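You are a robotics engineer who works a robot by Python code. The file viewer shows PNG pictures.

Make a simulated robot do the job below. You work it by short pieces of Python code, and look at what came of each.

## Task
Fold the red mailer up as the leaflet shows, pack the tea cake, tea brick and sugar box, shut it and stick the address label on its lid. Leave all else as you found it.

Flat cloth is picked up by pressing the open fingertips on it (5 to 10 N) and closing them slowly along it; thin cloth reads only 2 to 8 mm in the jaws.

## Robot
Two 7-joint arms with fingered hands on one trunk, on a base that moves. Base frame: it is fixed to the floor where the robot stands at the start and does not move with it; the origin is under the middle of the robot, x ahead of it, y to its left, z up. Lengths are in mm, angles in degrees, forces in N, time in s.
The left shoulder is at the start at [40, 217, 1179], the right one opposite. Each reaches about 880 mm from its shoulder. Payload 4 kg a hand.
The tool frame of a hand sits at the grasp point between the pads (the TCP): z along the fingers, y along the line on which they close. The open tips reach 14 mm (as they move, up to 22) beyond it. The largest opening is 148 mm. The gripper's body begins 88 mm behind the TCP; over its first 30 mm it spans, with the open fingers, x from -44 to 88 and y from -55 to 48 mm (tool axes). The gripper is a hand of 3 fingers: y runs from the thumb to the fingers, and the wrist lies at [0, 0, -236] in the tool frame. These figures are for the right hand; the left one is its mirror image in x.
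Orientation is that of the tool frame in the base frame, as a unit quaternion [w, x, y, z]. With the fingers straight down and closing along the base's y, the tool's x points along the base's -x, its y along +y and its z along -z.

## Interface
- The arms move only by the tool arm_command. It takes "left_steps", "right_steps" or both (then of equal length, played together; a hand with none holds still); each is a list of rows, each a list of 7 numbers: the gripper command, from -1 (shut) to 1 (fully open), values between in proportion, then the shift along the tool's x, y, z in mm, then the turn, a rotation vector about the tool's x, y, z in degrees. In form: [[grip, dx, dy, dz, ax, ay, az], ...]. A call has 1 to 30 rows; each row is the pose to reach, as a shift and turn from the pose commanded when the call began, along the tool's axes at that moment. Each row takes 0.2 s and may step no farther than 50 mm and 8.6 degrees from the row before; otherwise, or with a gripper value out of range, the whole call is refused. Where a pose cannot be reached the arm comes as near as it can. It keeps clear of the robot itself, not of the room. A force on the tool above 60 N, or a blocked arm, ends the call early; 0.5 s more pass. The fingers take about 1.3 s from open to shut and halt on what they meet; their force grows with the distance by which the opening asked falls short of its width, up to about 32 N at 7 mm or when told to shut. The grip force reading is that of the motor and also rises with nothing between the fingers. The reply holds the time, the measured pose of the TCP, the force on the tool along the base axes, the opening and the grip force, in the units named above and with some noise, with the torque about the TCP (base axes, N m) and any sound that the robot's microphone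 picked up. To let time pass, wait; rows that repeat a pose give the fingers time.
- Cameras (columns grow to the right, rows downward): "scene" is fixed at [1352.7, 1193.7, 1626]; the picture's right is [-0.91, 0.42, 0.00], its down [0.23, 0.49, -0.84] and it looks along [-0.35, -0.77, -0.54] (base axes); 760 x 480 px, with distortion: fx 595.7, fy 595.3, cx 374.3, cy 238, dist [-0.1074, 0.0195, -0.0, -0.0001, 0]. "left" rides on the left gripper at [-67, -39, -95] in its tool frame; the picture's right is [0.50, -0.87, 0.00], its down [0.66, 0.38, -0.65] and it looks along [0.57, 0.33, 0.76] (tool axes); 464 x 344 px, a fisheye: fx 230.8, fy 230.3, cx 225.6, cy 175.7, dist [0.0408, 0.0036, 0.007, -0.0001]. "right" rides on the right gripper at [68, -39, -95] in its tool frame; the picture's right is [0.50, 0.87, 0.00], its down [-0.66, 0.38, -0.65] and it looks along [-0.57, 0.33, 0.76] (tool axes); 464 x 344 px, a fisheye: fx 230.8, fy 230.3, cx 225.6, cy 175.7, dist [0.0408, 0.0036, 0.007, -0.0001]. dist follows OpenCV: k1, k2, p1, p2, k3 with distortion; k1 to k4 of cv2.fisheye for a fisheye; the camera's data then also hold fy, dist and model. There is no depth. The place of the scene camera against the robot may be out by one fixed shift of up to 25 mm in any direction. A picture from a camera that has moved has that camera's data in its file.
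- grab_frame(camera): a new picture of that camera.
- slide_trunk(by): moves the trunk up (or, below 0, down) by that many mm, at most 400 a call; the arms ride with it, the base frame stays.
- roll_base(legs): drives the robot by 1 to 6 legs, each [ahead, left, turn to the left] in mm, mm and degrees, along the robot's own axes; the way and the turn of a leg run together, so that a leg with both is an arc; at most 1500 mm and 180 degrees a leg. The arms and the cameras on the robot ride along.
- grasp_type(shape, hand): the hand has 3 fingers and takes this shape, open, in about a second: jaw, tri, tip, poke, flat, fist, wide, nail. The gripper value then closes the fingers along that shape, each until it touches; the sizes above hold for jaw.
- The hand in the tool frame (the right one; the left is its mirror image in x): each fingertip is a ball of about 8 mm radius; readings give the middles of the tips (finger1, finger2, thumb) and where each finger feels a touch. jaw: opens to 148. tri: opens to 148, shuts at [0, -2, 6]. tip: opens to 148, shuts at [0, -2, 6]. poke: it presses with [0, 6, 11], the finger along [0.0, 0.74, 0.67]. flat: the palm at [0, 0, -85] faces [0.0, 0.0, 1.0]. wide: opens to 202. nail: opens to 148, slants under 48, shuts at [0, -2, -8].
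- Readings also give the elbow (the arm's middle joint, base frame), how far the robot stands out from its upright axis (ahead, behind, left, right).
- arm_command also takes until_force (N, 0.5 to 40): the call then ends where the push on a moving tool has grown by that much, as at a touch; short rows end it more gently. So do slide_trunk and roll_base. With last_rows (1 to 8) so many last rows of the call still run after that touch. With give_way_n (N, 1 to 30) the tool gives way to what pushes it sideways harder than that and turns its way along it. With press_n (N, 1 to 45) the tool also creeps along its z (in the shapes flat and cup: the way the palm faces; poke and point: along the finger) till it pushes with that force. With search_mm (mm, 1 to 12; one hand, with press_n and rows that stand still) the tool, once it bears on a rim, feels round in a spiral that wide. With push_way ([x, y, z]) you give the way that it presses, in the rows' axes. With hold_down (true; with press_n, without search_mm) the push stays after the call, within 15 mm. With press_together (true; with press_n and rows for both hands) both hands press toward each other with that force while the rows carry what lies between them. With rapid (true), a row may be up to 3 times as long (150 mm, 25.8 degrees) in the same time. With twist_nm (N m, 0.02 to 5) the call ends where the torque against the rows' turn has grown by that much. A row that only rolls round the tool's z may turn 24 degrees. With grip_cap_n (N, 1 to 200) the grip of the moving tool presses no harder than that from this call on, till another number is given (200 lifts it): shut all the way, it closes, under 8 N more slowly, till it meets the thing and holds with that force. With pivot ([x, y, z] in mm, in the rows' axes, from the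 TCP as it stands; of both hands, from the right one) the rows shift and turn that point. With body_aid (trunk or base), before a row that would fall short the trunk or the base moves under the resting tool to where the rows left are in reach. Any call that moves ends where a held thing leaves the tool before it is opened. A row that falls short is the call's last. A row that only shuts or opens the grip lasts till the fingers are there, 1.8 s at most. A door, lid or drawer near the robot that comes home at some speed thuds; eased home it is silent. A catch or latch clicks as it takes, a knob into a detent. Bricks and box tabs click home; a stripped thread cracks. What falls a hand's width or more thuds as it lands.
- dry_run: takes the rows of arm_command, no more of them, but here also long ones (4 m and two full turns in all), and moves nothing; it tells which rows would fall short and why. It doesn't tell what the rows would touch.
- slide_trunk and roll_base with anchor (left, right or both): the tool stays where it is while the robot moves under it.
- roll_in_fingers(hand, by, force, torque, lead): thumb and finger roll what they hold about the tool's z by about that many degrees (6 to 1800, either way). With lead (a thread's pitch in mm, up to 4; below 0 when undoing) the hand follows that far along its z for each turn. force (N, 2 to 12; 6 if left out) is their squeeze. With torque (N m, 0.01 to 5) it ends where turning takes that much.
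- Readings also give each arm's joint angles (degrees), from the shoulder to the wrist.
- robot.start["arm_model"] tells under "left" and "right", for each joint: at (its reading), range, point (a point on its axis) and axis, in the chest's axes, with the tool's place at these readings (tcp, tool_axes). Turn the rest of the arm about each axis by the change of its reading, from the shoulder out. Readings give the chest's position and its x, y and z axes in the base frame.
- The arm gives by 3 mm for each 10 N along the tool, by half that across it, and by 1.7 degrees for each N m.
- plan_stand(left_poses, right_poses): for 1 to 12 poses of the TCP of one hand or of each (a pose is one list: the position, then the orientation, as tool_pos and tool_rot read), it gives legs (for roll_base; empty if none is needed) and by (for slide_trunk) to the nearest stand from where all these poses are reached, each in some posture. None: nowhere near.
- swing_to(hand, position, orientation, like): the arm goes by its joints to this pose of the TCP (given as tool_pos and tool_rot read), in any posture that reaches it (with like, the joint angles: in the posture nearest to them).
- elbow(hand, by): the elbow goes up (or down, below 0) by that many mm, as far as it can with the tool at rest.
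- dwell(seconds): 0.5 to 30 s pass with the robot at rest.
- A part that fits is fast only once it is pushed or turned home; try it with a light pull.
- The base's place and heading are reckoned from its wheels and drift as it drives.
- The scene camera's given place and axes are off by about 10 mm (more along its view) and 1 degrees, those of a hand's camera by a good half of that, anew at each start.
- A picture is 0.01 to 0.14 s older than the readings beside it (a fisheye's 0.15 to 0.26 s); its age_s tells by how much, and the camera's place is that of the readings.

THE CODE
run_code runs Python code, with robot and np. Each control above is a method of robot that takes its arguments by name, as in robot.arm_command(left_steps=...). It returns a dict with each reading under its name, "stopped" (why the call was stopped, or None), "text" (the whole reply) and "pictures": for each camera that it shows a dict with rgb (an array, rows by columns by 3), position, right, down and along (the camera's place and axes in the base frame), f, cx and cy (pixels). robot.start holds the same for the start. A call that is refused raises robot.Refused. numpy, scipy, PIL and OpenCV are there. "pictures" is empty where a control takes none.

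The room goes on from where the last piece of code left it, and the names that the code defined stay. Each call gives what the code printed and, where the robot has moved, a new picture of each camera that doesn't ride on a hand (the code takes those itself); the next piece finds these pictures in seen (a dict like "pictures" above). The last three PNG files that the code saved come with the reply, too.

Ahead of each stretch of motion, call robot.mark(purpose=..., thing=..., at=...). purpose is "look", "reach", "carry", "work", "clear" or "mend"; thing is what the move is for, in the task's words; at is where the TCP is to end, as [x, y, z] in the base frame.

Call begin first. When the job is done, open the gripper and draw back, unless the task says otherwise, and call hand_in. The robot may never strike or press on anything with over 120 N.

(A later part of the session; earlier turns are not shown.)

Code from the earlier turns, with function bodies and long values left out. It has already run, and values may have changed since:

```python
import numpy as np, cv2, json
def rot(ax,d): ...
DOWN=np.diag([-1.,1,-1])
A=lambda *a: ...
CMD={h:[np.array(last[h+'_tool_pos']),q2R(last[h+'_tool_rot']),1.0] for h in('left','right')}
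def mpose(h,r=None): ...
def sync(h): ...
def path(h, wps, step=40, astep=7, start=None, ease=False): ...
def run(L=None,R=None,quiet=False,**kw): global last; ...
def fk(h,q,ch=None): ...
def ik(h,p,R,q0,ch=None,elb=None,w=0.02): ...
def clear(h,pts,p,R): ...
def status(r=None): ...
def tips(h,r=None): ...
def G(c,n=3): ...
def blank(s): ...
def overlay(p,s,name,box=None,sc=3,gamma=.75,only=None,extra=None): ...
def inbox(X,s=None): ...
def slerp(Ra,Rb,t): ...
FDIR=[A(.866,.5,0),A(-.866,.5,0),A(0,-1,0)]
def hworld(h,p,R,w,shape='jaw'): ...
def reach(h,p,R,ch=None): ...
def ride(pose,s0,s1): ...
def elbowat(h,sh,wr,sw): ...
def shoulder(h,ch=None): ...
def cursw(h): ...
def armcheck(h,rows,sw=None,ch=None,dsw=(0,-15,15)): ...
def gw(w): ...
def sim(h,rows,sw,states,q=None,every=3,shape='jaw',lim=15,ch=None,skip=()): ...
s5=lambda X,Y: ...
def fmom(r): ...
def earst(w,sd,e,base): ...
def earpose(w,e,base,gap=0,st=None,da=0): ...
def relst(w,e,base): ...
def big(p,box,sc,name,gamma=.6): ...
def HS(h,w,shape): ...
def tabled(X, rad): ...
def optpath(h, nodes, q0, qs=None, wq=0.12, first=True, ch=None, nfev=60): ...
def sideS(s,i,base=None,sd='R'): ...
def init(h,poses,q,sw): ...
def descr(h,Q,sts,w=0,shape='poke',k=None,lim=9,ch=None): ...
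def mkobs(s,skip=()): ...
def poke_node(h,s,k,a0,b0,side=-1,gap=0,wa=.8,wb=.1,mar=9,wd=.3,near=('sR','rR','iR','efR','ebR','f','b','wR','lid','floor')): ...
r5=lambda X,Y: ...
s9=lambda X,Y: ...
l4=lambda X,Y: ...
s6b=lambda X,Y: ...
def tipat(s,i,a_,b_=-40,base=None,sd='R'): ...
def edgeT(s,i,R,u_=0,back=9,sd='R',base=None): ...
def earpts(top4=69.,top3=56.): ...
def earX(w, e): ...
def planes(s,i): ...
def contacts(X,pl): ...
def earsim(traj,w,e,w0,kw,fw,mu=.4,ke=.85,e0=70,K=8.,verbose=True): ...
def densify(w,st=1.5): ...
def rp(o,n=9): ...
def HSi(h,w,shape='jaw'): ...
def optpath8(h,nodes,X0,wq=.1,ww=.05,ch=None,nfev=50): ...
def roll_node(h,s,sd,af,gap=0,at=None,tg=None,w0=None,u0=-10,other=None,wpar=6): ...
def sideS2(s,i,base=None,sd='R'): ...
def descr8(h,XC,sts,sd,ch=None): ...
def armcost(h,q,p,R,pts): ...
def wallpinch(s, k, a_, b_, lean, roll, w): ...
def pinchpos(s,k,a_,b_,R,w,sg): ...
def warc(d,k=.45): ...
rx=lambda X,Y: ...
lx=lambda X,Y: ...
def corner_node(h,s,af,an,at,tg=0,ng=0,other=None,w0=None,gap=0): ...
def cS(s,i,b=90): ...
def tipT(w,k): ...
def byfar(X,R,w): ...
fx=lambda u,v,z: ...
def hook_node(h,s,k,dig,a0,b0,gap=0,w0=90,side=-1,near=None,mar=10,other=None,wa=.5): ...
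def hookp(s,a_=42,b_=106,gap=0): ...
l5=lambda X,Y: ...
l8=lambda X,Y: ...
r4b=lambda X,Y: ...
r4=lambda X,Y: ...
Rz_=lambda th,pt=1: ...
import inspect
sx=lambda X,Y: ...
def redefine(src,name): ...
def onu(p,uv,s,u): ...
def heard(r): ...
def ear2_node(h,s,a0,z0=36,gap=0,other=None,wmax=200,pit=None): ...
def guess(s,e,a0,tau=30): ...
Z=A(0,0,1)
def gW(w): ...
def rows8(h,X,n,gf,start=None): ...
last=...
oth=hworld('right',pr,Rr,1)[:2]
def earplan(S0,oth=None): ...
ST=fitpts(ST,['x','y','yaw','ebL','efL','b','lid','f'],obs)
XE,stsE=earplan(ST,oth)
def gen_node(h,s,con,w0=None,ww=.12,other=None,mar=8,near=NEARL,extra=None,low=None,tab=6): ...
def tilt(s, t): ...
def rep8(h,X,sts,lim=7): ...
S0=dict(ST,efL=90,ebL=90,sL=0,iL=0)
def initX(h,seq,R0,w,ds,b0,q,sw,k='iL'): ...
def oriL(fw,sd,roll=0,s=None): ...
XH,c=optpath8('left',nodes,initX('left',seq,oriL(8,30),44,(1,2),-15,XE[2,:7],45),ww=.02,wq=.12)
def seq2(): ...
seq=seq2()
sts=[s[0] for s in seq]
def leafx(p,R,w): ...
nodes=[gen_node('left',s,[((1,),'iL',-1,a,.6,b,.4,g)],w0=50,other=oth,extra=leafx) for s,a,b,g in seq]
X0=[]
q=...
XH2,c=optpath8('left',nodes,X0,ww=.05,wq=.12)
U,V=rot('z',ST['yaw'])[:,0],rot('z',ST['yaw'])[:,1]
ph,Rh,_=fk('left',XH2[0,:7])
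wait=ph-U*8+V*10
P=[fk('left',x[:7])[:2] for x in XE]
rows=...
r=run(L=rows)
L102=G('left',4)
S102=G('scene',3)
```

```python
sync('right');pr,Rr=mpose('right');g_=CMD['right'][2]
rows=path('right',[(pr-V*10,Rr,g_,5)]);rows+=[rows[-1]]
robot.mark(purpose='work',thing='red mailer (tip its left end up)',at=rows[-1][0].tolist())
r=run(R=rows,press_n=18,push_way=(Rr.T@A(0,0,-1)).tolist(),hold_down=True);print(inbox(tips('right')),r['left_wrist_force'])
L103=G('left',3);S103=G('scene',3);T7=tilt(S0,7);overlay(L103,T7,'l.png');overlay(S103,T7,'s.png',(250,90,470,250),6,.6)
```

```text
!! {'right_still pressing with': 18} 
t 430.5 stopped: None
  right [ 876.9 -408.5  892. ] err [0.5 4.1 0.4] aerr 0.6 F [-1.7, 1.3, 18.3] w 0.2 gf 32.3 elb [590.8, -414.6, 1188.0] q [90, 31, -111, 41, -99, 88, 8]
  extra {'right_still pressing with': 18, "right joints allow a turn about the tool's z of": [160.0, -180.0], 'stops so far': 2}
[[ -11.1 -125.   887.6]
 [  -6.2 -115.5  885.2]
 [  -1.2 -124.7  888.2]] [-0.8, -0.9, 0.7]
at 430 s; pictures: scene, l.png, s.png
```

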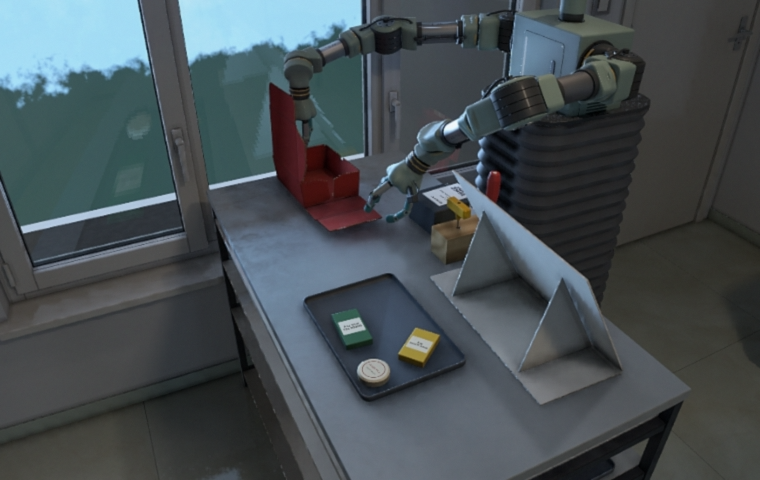

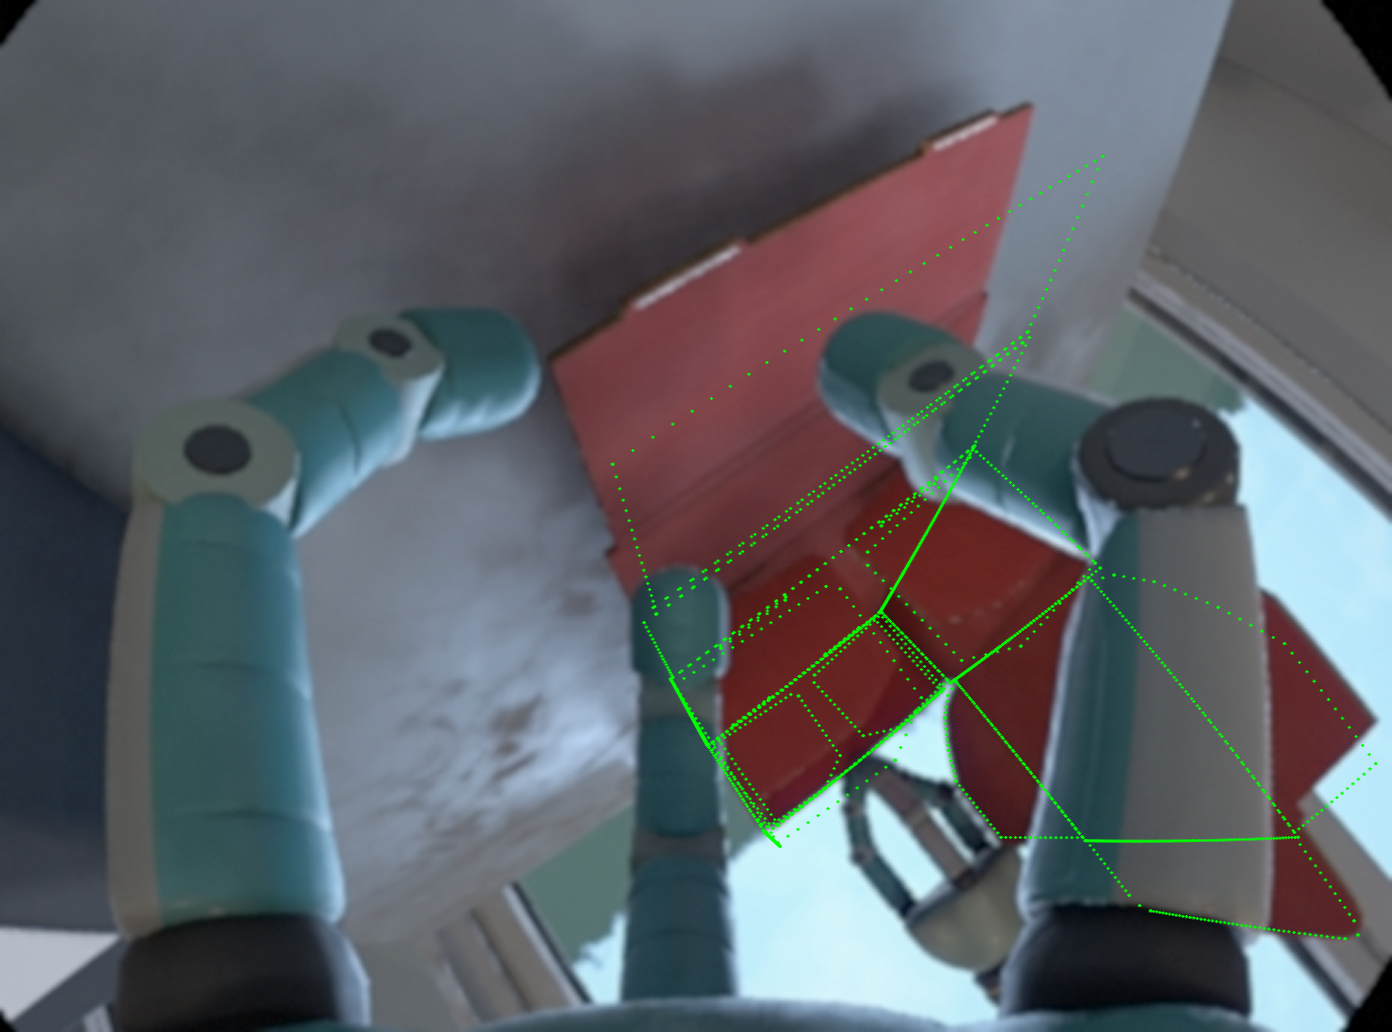

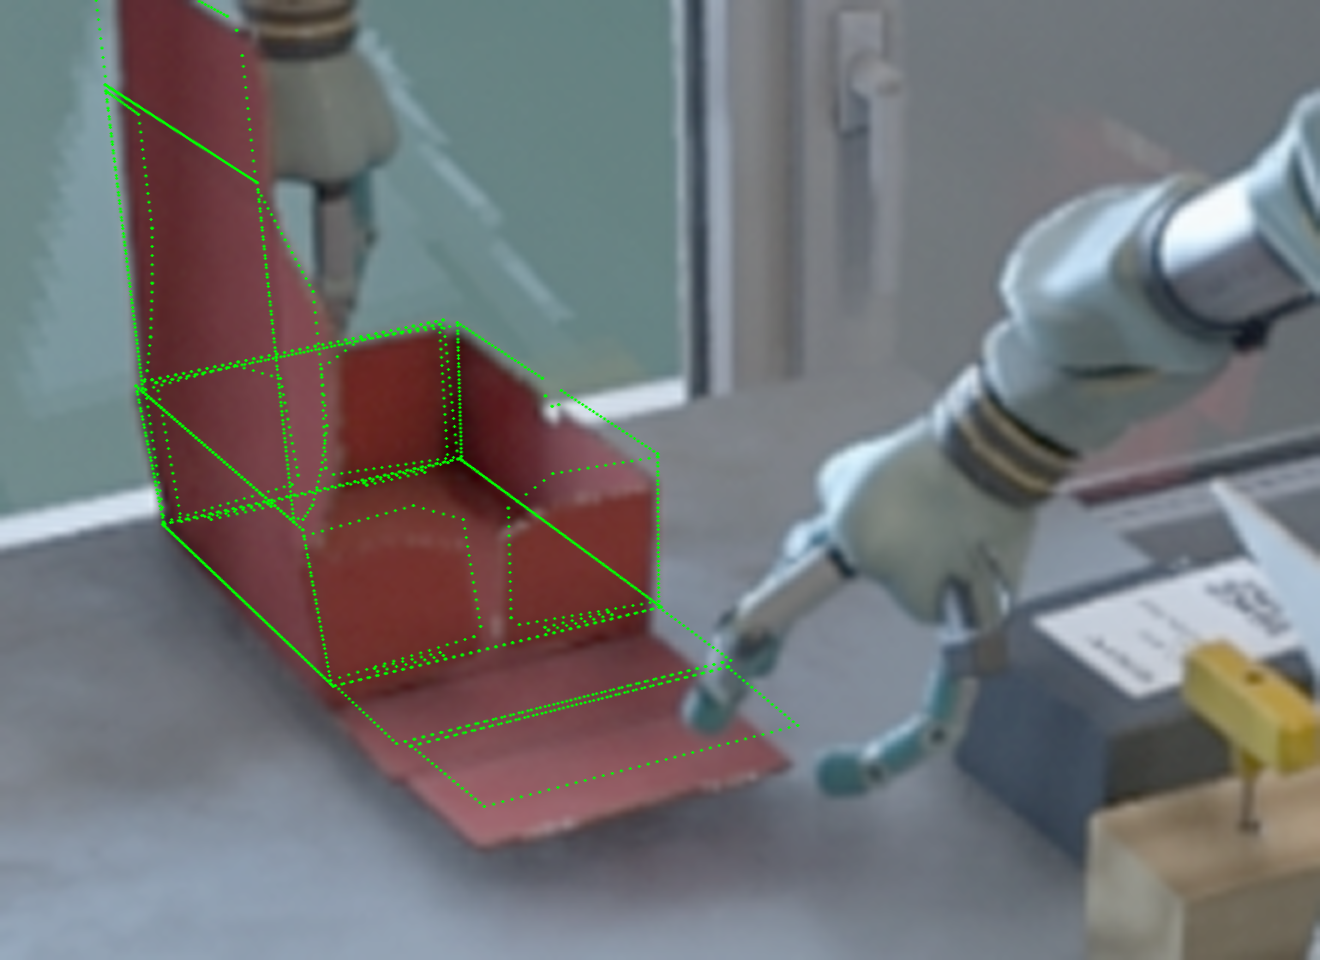

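```python
sync('right');pr,Rr=mpose('right')
rows=path('right',[(pr-V*4.5,Rr,g_,2)]);rows+=[rows[-1]]*2
r=run(R=rows,press_n=18,push_way=(Rr.T@A(0,0,-1)).tolist(),hold_down=True);print(inbox(tips('right')),r['left_wrist_force'],r.get('left_touch'))
L104=G('left',3);S104=G('scene',3);overlay(L104,T7,'l.png');overlay(S104,T7,'s.png',(250,90,470,250),6,.6)
```

```text
!! {'right_still pressing with': 18} 
t 431.4 stopped: None
  right [ 876.4 -414.3  891.7] err [-0.7 -1.3 -0.3] aerr 0.2 F [-1.9, 1.6, 19.1] w 0.2 gf 32.0 elb [592.3, -412.1, 1187.9] q [90, 31, -111, 40, -99, 88, 7]
  extra {'left_mean force': [0.46, 0.07, -0.15], 'right_mean force': [-2.02, 1.02, 17.8], 'right_still pressing with': 18, "right joints allow a turn about the tool's z of": [160.0, -180.0], 'stops so far': 2}
[[ -11.9 -130.8  887.3]
 [  -6.9 -121.3  884.8]
 [  -1.9 -130.5  887.9]] [0.5, 0.5, -0.8] None
at 431 s; pictures: scene, l.png, s.png
```

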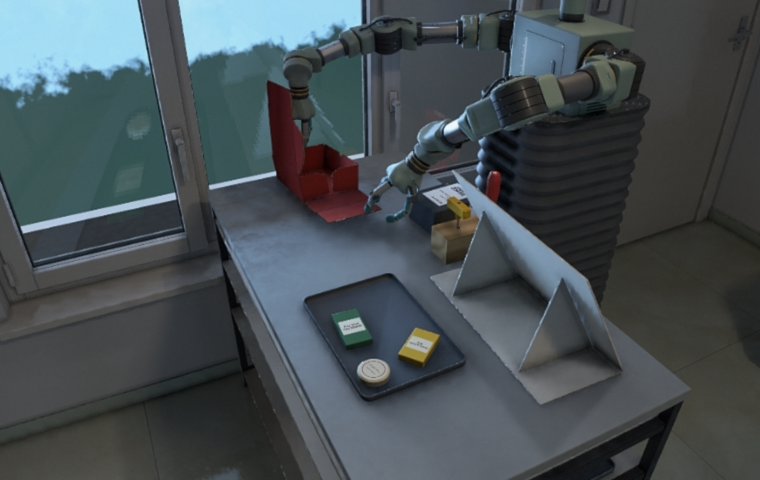

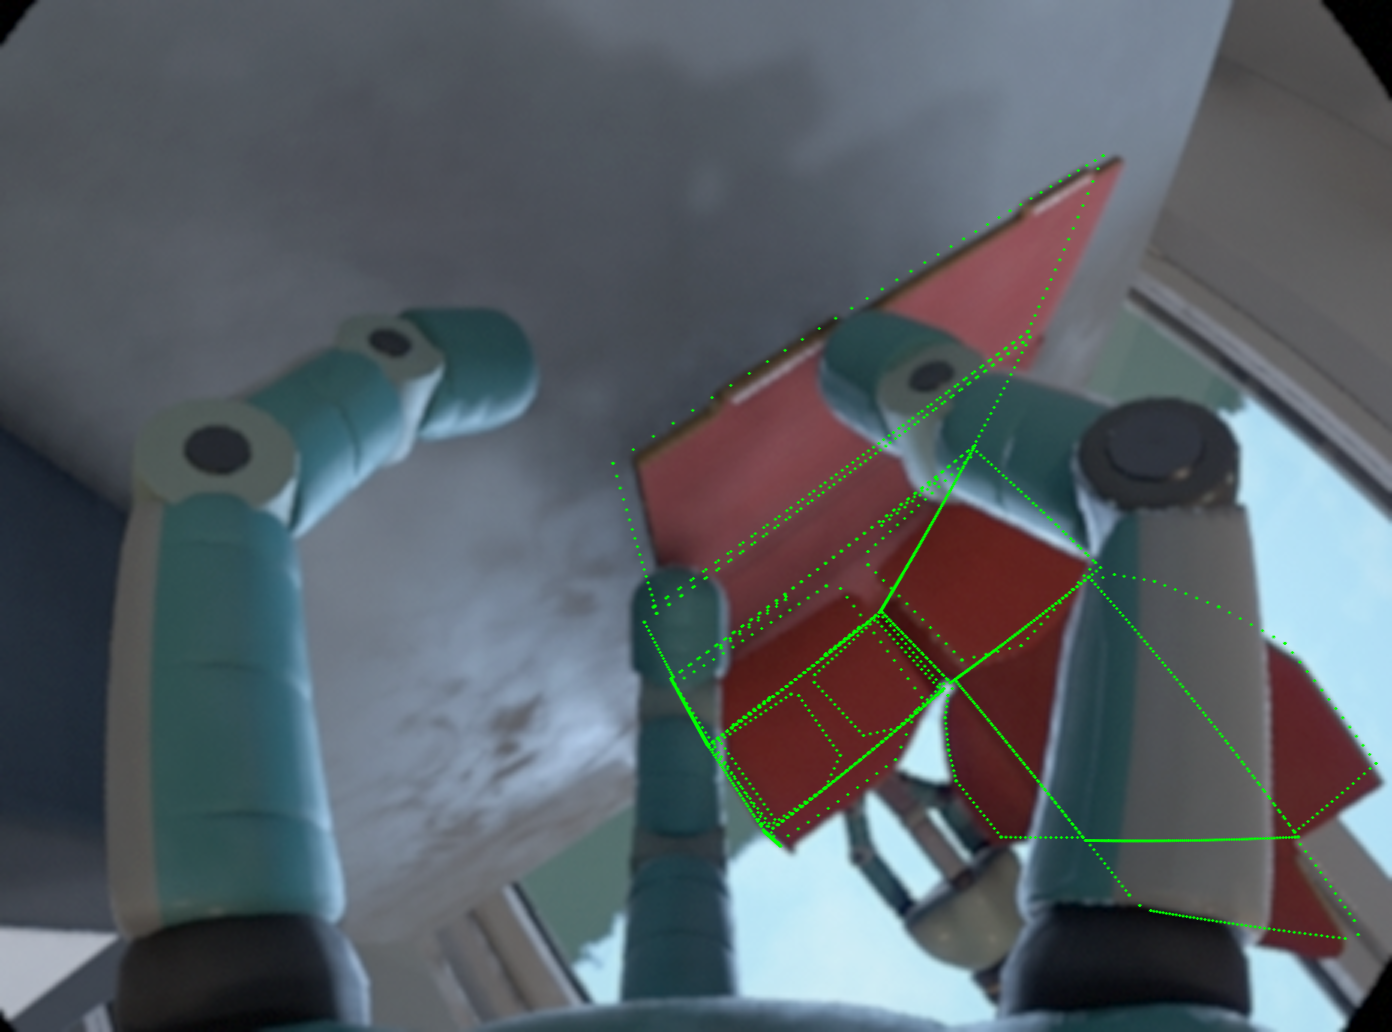

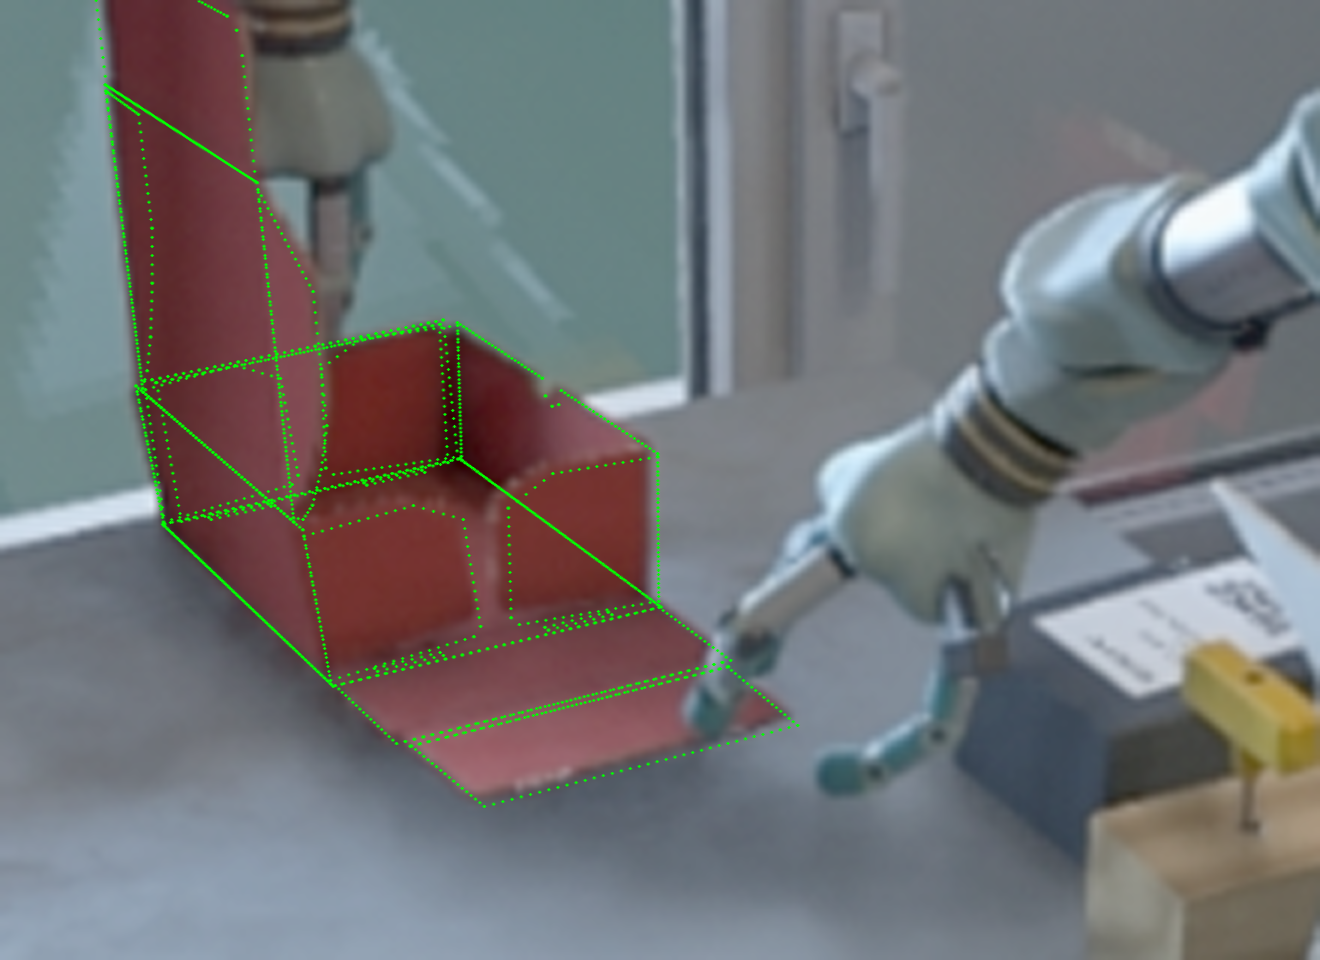

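```python
STold=dict(ST);ST=dict(ST,x=ST['x']+1.8,y=ST['y']-2,yaw=ST['yaw']-.45);S0=dict(ST,efL=91,ebL=91,sL=0,iL=0)
HP=[ride(fk('left',x[:7])[:2],STold,ST) for x in XH2]
sync('left');CMD['left'][2]=gw(56)
rows=path('left',[(HP[0][0]-Z*2,HP[0][1],gw(56),1),(HP[1][0],HP[1][1],gw(56),3)]);rows+=[rows[-1]]
robot.mark(purpose='reach',thing='left side panel of the mailer',at=HP[1][0].tolist())
r=run(L=rows);print(inbox(tips('left')));status()
sync('right');pr,Rr=mpose('right')
rows=path('right',[(pr+V*12.3,Rr,g_,5)]);rows+=[rows[-1]]*2
robot.mark(purpose='work',thing='red mailer (set it level and hold it)',at=rows[-1][0].tolist())
r=run(R=rows,press_n=26,push_way=(Rr.T@A(0,0,-1)).tolist(),hold_down=True);print(inbox(tips('right')),r['left_mean force'],r.get('left_touch'))
L105=G('left',3);S105=G('scene',3);s_=dict(S0,sL=12,iL=8);overlay(L105,s_,'l.png');overlay(S105,s_,'s.png',(250,90,470,250),6,.6)
```

```text
  !! {'right_still pressing with': 18} 
t 433.1 stopped: None
  left [826.1 -43.7 854.2] err [-3.5  0.6 -1.6] aerr 0.4 F [0.6, -0.3, 0.2] w 56.3 gf 0.0 elb [630.9, 269.8, 1185.7] q [91, 18, -123, 97, -154, 43, 120]
  extra {'right_still pressing with': 18, "left joints allow a turn about the tool's z of": [320.0, -100.0], 'stops so far': 2}
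[[-59.5 264.  826.3]
 [-53.7 210.5 859. ]
 [-10.3 255.4 864.2]]
left {'sd': 74, 'T': 62, 'leaf': 56, 'disp': 36, 'ymin': -57}
right {'sd': 480, 'T': 510, 'leaf': 583, 'disp': 377, 'ymin': -518}
  !! {'right_still pressing with': 26} 
t 434.7 stopped: None
  right [ 877.2 -404.1  890.8] err [ 0.5 -1.6 -0.4] aerr 0.2 F [-1.3, -2.3, 26.7] w 0.2 gf 32.4 elb [591.1, -414.1, 1187.9] q [90, 31, -111, 42, -100, 87, 10]
  extra {'left_mean force': [-0.22, -0.25, -0.3], 'left_touch': [[-26.8, 15.8, 0.8], None, None], 'right_mean force': [-1.69, -1.71, 26.05], 'right_still pressing with': 26, "right joints allow a turn about the tool's z of": [160.0, -180.0], 'stops so far': 2}
[[ -11.4 -118.6  886.4]
 [  -6.5 -109.1  883.9]
 [  -2.1 -118.1  886.9]] [-0.22, -0.25, -0.3] [[-26.8, 15.8, 0.8], None, None]
at 435 s; pictures: scene, l.png, s.png
```

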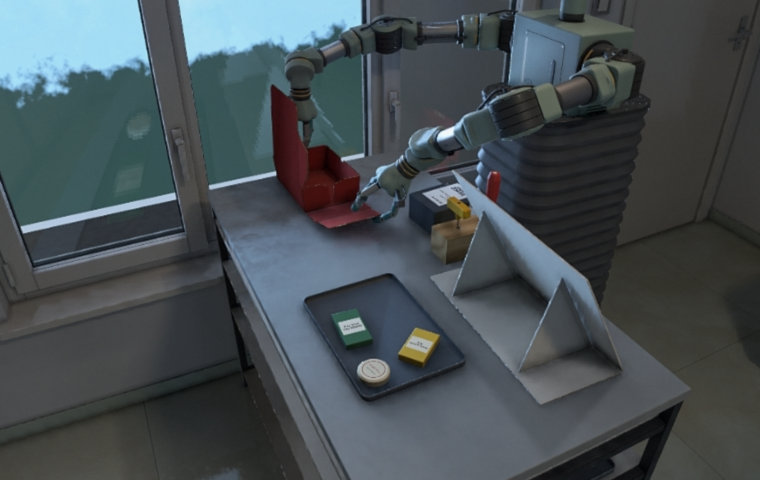

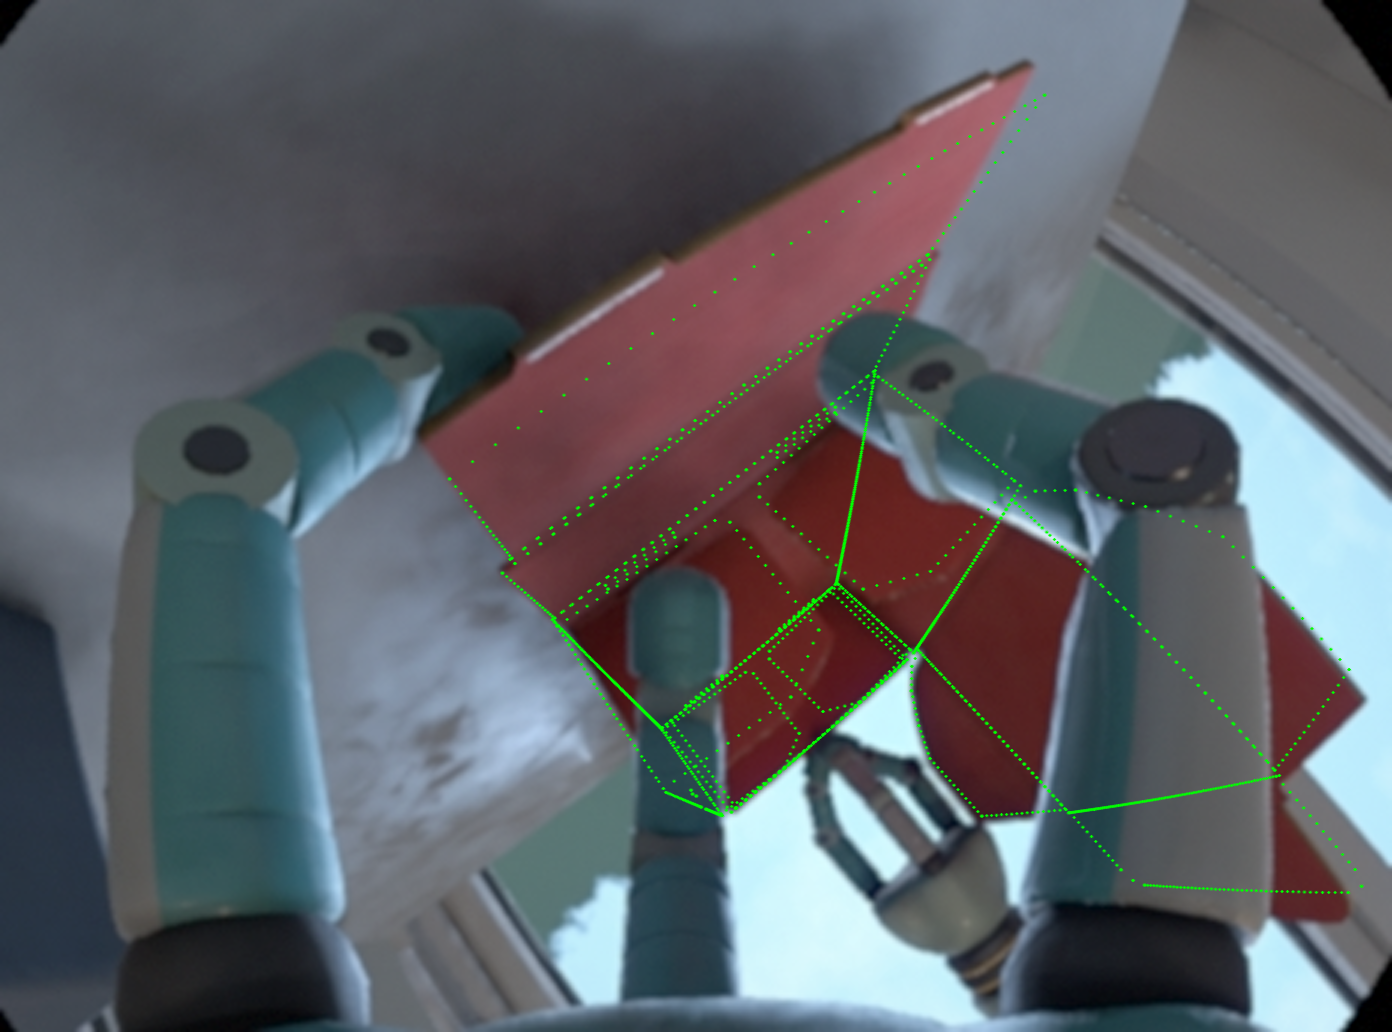

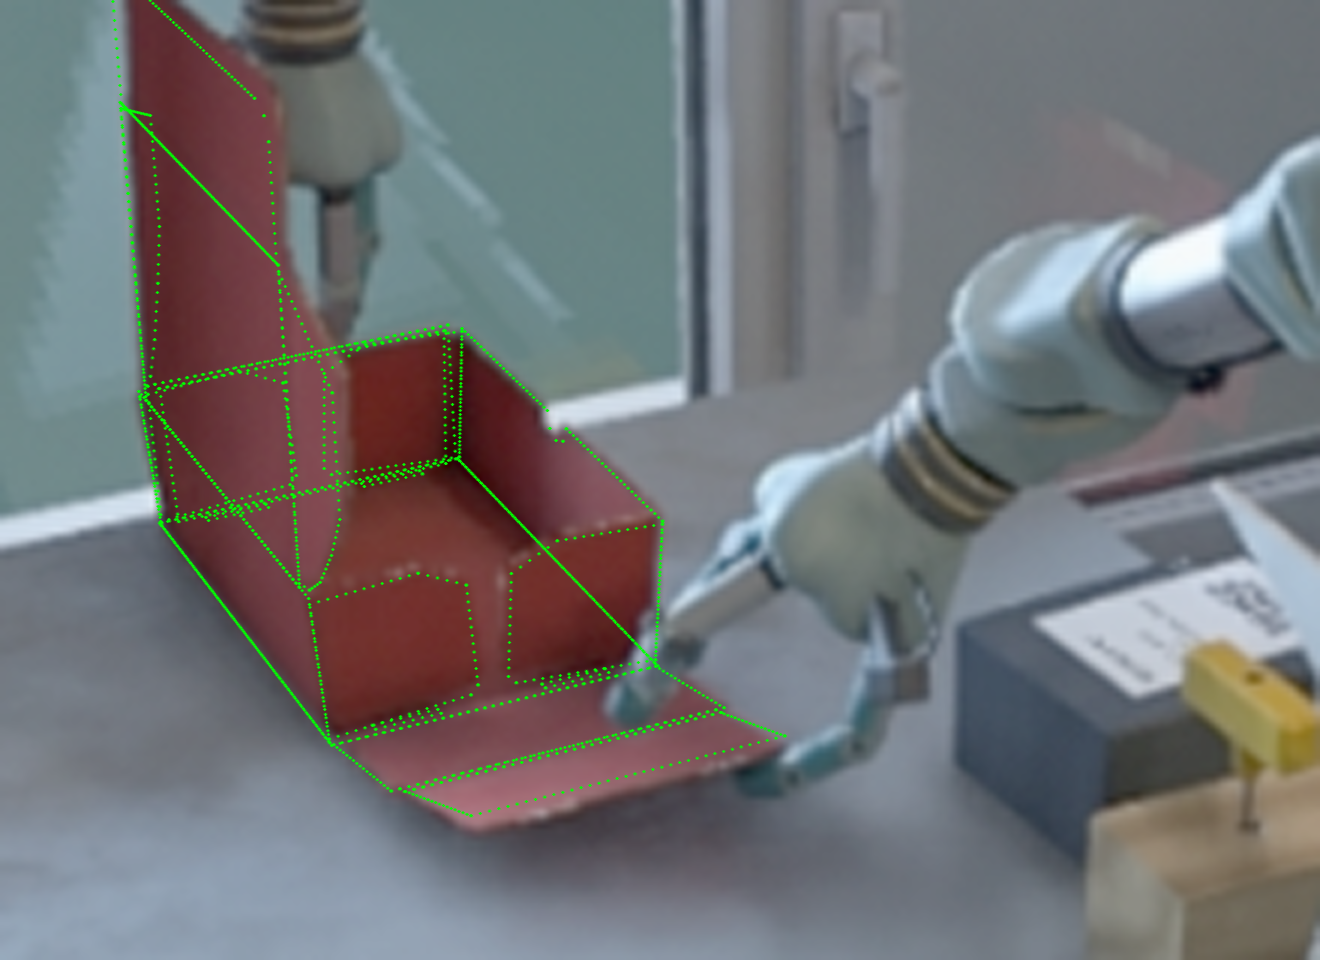

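```python
ST=dict(ST,x=ST['x']-1,yaw=ST['yaw']+.25);S0=dict(ST,efL=91,ebL=91,sL=0,iL=0)
HP=[ride(fk('left',x[:7])[:2],STold,ST) for x in XH2]
rows=path('left',[(p,R,gw(56),n) for (p,R),n in zip(HP[2:7],(2,3,3,3,3))],step=25)
robot.mark(purpose='work',thing='left side wall of the mailer',at=HP[6][0].tolist())
r=run(L=rows);print(inbox(tips('left')),r['right_wrist_force'],inbox(tips('right')))
L106=G('left',3);S106=G('scene',3);s_=dict(S0,sL=89,iL=22);overlay(L106,s_,'l.png');overlay(S106,s_,'s.png',(250,90,470,250),6,.6)
```

```text
!! {'right_still pressing with': 26} 
t 438.1 stopped: None
  left [ 845.9 -175.9  967.5] err [-3.3  3.7 -0.9] aerr 0.4 F [-1.4, 1.6, 0.2] w 55.5 gf 0.1 elb [638.1, 216.6, 1191.5] q [90, 9, -106, 88, -147, 43, 132]
  extra {'left_touch': [[-29.1, 22.0, 16.2], None, None], 'right_still pressing with': 26, "left joints allow a turn about the tool's z of": [360.0, -90.0], 'stops so far': 2}
[[-48.  118.3 935.9]
 [-29.9  81.6 986.4]
 [  5.  130.5 968.4]] [-0.6, -1.8, 25.0] [[ -10.8 -118.2  886.4]
 [  -5.9 -108.8  883.9]
 [  -1.5 -117.8  886.9]]
at 438 s; pictures: scene, l.png, s.png
```

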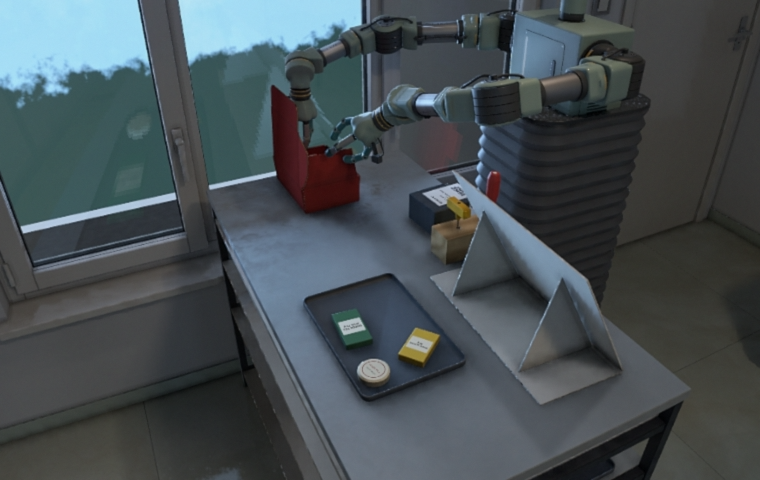

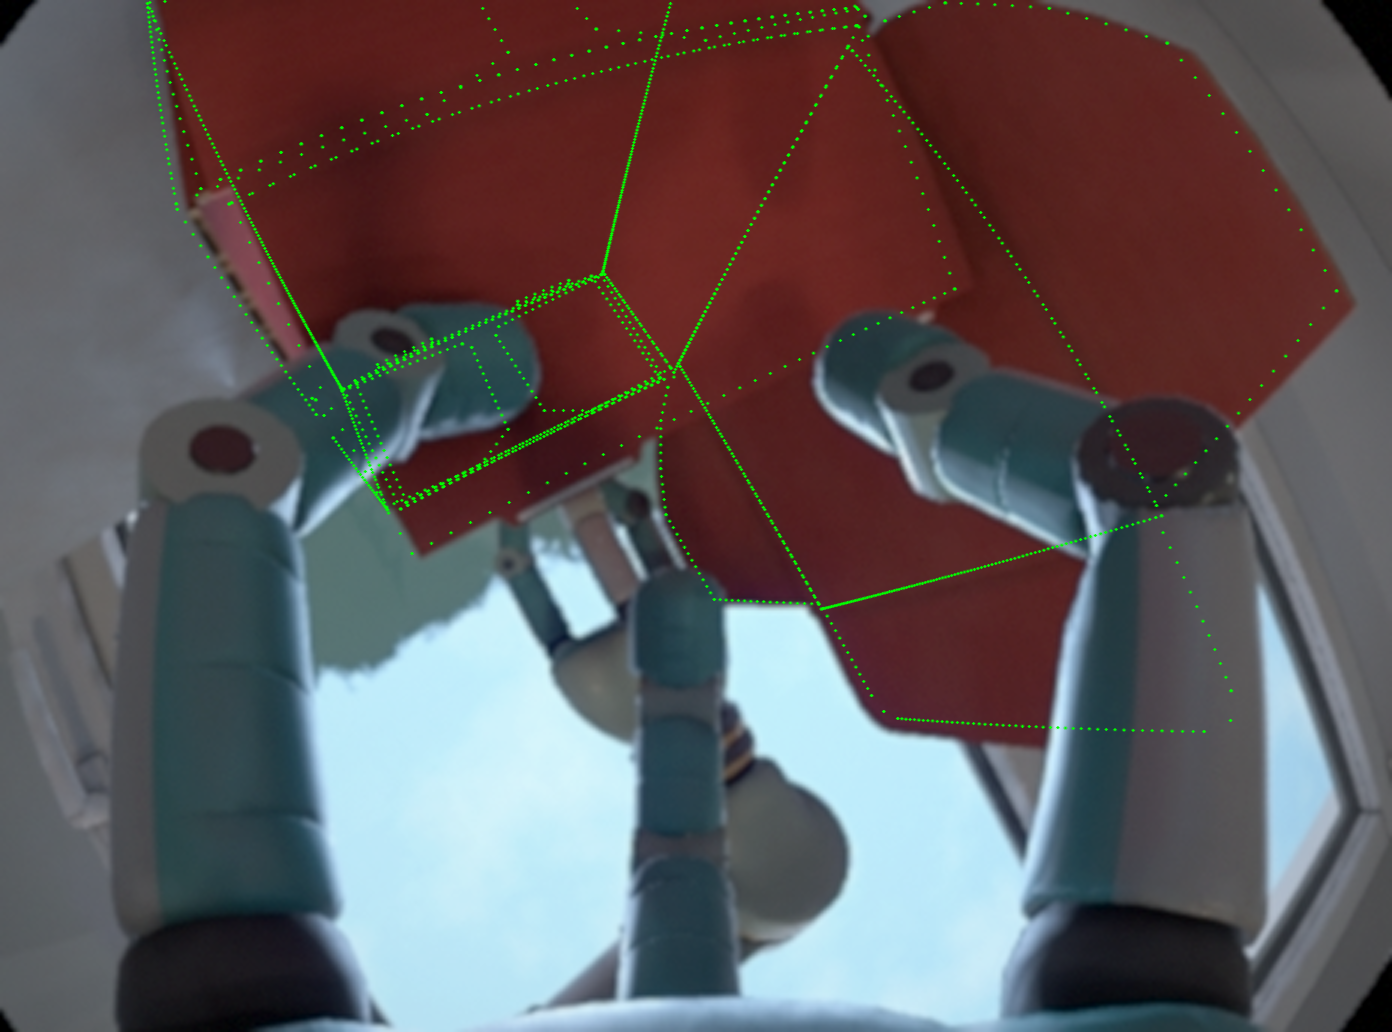

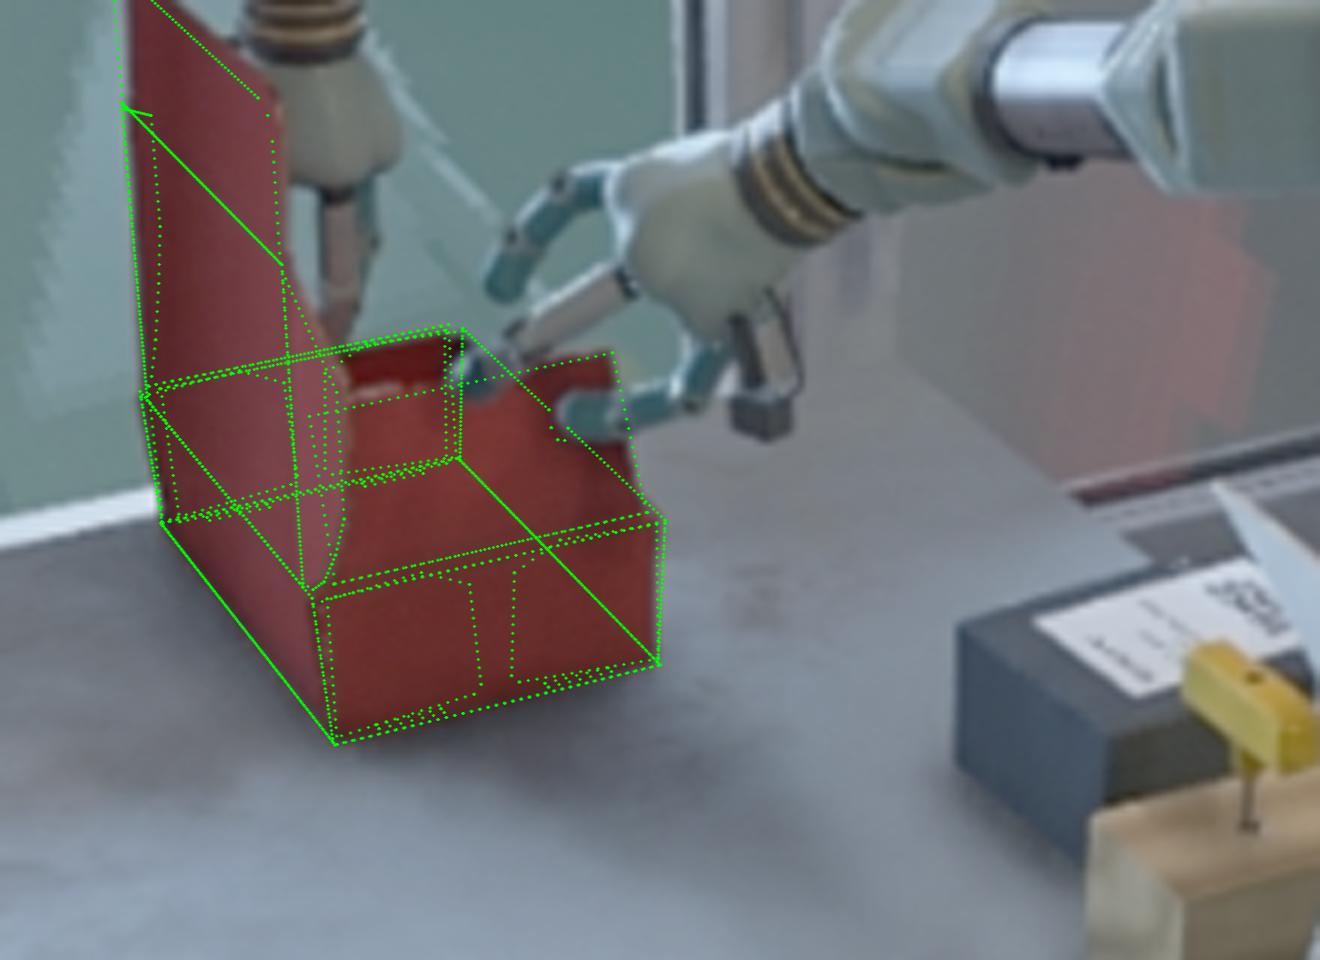

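```python
def SL(i,s=90): return dict(S0,sL=s,iL=i,efL=90.5,ebL=90.5)
def C(ds,k,a,wa,b,wb,g=0): return (ds,k,-1,a,wa,b,wb,g)
plan=[(SL(22),[C((1,),'iL',56,.6,-45,.2)],56,None),
(SL(36),[C((1,),'iL',47,.5,-36,.1)],38,None),
(SL(48),[C((1,),'iL',38,.3,-26,.1),C((0,),'iL',65,.8,-14,.1,4)],18,[('iL',(2,),3)]),
(SL(54),[C((0,),'iL',63,.8,-12,.1)],24,[('iL',(1,2),2)]),
(SL(60),[C((0,),'iL',62,.8,-10,.1)],58,[('iL',(1,2),4),('rL',(1,2),4),('sL',(1,2),4)]),
(SL(72),[C((0,),'iL',61,.8,-10,.1),C((1,2),'sL',55,.05,-10,.05,6)],None,None),
(SL(90),[C((0,),'iL',60,.8,-10,.1),C((1,2),'sL',50,.05,-10,.05,0)],None,None),
(SL(110),[C((0,),'iL',60,.8,-10,.1),C((1,2),'sL',42,.05,-10,.05,0)],None,None),
(SL(130),[C((0,),'iL',60,.8,-10,.1),C((1,2),'sL',32,.08,-10,.05,0)],None,None),
(SL(148),[C((0,),'iL',59,.8,-10,.1),C((1,2),'sL',24,.15,-10,.05,0)],None,None),
(SL(163),[C((0,),'iL',57,.8,-10,.1),C((1,2),'sL',20,.3,-10,.05,0)],None,None)]
def gen_node2(h,s,con,w0,low,**k):
    return gen_node(h,s,con,w0=w0,low=low,**k)
# contact digits on the wall need not be level with each other
pr,Rr=mpose('right');oth=hworld('right',pr,Rr,1)[:2]
nodes=[gen_node('left',s,con,w0=w0,ww=.25,low=low,other=oth,mar=7) for s,con,w0,low in plan];sts=[p[0] for p in plan]
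q=np.array(last['left_joint angles']);X0=[]
for j,((s,con,w0,low),fw,sd,w) in enumerate(zip(plan,(31,29,26,24,22,20,18,18,18,18,18),(43,44,45,40,34,28,24,20,18,16,14),(56,38,18,24,58,88,90,84,68,48,28))):
    R0=oriL(fw,sd);d,k,_,a,_,b_,_,g=con[0];o,aa,b,n=blank(s)[1][k];p=o+aa*a+b*b_-n*10.2-R0@tipT(w,d[0])
    q,err,pts=ik('left',p,R0,q,elb=elbowat('left',shoulder('left'),p-236*R0[:,2],cursw('left')));X0.append(np.r_[q,w])
XR,c=optpath8('left',nodes,X0,ww=.02,wq=.1,nfev=60);print(c);rep8('left',XR,sts);stsR=sts
for x in XR:
    p,R,_=fk('left',x[:7]);print([inbox(p+R@tipT(x[7],k)).round().tolist() for k in range(3)],reach('left',p,R))
```

```text
163.7248957103952
0 (90, 22) [ 852. -180.  967.] fw 29 sd 43 w 55 [92, 8, -108, 84, -139, 38, 135] lead [112, -21, 1] pair [56, -45, -10] [73, 9, -36] tab 130 lf 90 sd 137 dp 120 {'iL': (0, 'tip1')}
1 (90, 36) [ 855. -188.  948.] fw 28 sd 37 w 37 [91, 4, -109, 78, -131, 41, 129] lead [89, -16, -9] pair [47, -36, -10] [53, 5, -31] tab 118 lf 92 sd 130 dp 117 {'iL': (0, 'tip1')}
2 (90, 48) [ 857. -190.  931.] fw 26 sd 32 w 19 [90, 1, -109, 73, -123, 44, 122] lead [65, -13, -14] pair [39, -29, -11] [39, -2, -24] tab 108 lf 96 sd 125 dp 113 {'iL': (1, 'tip1')}
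3 (90, 54) [ 847. -195.  925.] fw 21 sd 29 w 20 [90, -1, -107, 69, -115, 48, 114] lead [63, -23, -12] pair [38, -41, -8] [34, -12, -20] tab 103 lf 101 sd 123 dp 111 {'iL': (-2, 'tip1')}
4 (90, 60) [ 850. -183.  905.] fw 17 sd 30 w 66 [86, 1, -103, 65, -110, 49, 109] lead [63, -12, -10] pair [13, -60, 6] [-6, 6, -15] tab 75 lf 80 sd 98 dp 95 {'rL': (3, 'f1.2'), 'iL': (-8, 'f1.2')}
5 (90, 72) [ 860. -169.  895.] fw 22 sd 22 w 96 [88, -2, -109, 64, -116, 52, 96] lead [61, -14, -10] pair [-25, -54, 13] [-22, 36, -24] tab 53 lf 98 sd 113 dp 117 {'sL': (6, 'tip1'), 'iL': (0, 'tip0')}
6 (90, 90) [ 859. -179.  884.] fw 24 sd 16 w 87 [88, -7, -111, 60, -119, 57, 92] lead [60, -18, -10] pair [-14, -50, 28] [-15, 31, -10] tab 45 lf 116 sd 114 dp 121 {'efL': (3, 'tip1'), 'sL': (0, 'tip1'), 'iL': (0, 'tip0')}
7 (90, 110) [ 862. -179.  866.] fw 25 sd 12 w 85 [86, -10, -112, 54, -121, 60, 90] lead [60, -13, -10] pair [1, -46, 46] [-12, 33, 11] tab 28 lf 127 sd 107 dp 117 {'efL': (3, 'tip1'), 'ebL': (3, 'tip2'), 'sL': (0, 'tip2'), 'rL': (1, 'tip2'), 'iL': (0, 'tip0')}
8 (90, 130) [ 862. -177.  847.] fw 24 sd 10 w 76 [83, -12, -112, 50, -121, 61, 88] lead [60, -12, -10] pair [26, -44, 55] [4, 29, 29] tab 13 lf 131 sd 98 dp 110 {'efL': (3, 'tip1'), 'ebL': (3, 'tip2'), 'sL': (0, 'tip1'), 'rL': (6, 'f2.1'), 'iL': (0, 'tip0')}
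9 (90, 148) [ 860. -173.  835.] fw 23 sd 9 w 59 [82, -13, -111, 48, -120, 62, 85] lead [59, -13, -10] pair [47, -40, 48] [25, 20, 35] tab 5 lf 131 sd 91 dp 105 {'floor': (7, 'tip1'), 'efL': (3, 'tip1'), 'ebL': (3, 'tip2'), 'sL': (0, 'tip1'), 'iL': (0, 'tip0')}
10 (90, 163) [ 857. -169.  829.] fw 21 sd 9 w 40 [81, -13, -110, 46, -119, 64, 82] lead [56, -16, -10] pair [58, -36, 35] [41, 10, 29] tab 4 lf 131 sd 87 dp 103 {'floor': (7, 'tip1'), 'efL': (3, 'tip1'), 'ebL': (3, 'tip2'), 'sL': (0, 'tip2'), 'iL': (0, 'tip0')}
[[-21.0, 78.0, 987.0], [-45.0, 110.0, 939.0], [9.0, 128.0, 964.0]] 520
[[-16.0, 77.0, 960.0], [-36.0, 102.0, 927.0], [5.0, 115.0, 944.0]] 538
[[-13.0, 82.0, 936.0], [-29.0, 99.0, 917.0], [-2.0, 108.0, 927.0]] 555
[[-23.0, 77.0, 929.0], [-41.0, 95.0, 911.0], [-12.0, 104.0, 919.0]] 565
[[-12.0, 70.0, 923.0], [-60.0, 106.0, 884.0], [6.0, 133.0, 893.0]] 575
[[-14.0, 65.0, 910.0], [-54.0, 139.0, 862.0], [36.0, 147.0, 898.0]] 577
[[-18.0, 59.0, 891.0], [-50.0, 133.0, 854.0], [31.0, 134.0, 891.0]] 588
[[-13.0, 58.0, 870.0], [-46.0, 133.0, 837.0], [33.0, 133.0, 875.0]] 600
[[-12.0, 65.0, 849.0], [-44.0, 133.0, 821.0], [29.0, 133.0, 855.0]] 608
[[-13.0, 77.0, 834.0], [-40.0, 133.0, 813.0], [20.0, 133.0, 839.0]] 613
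[[-16.0, 91.0, 827.0], [-36.0, 133.0, 813.0], [10.0, 133.0, 831.0]] 615
at 438 s; pictures: none, as the robot has not moved
```

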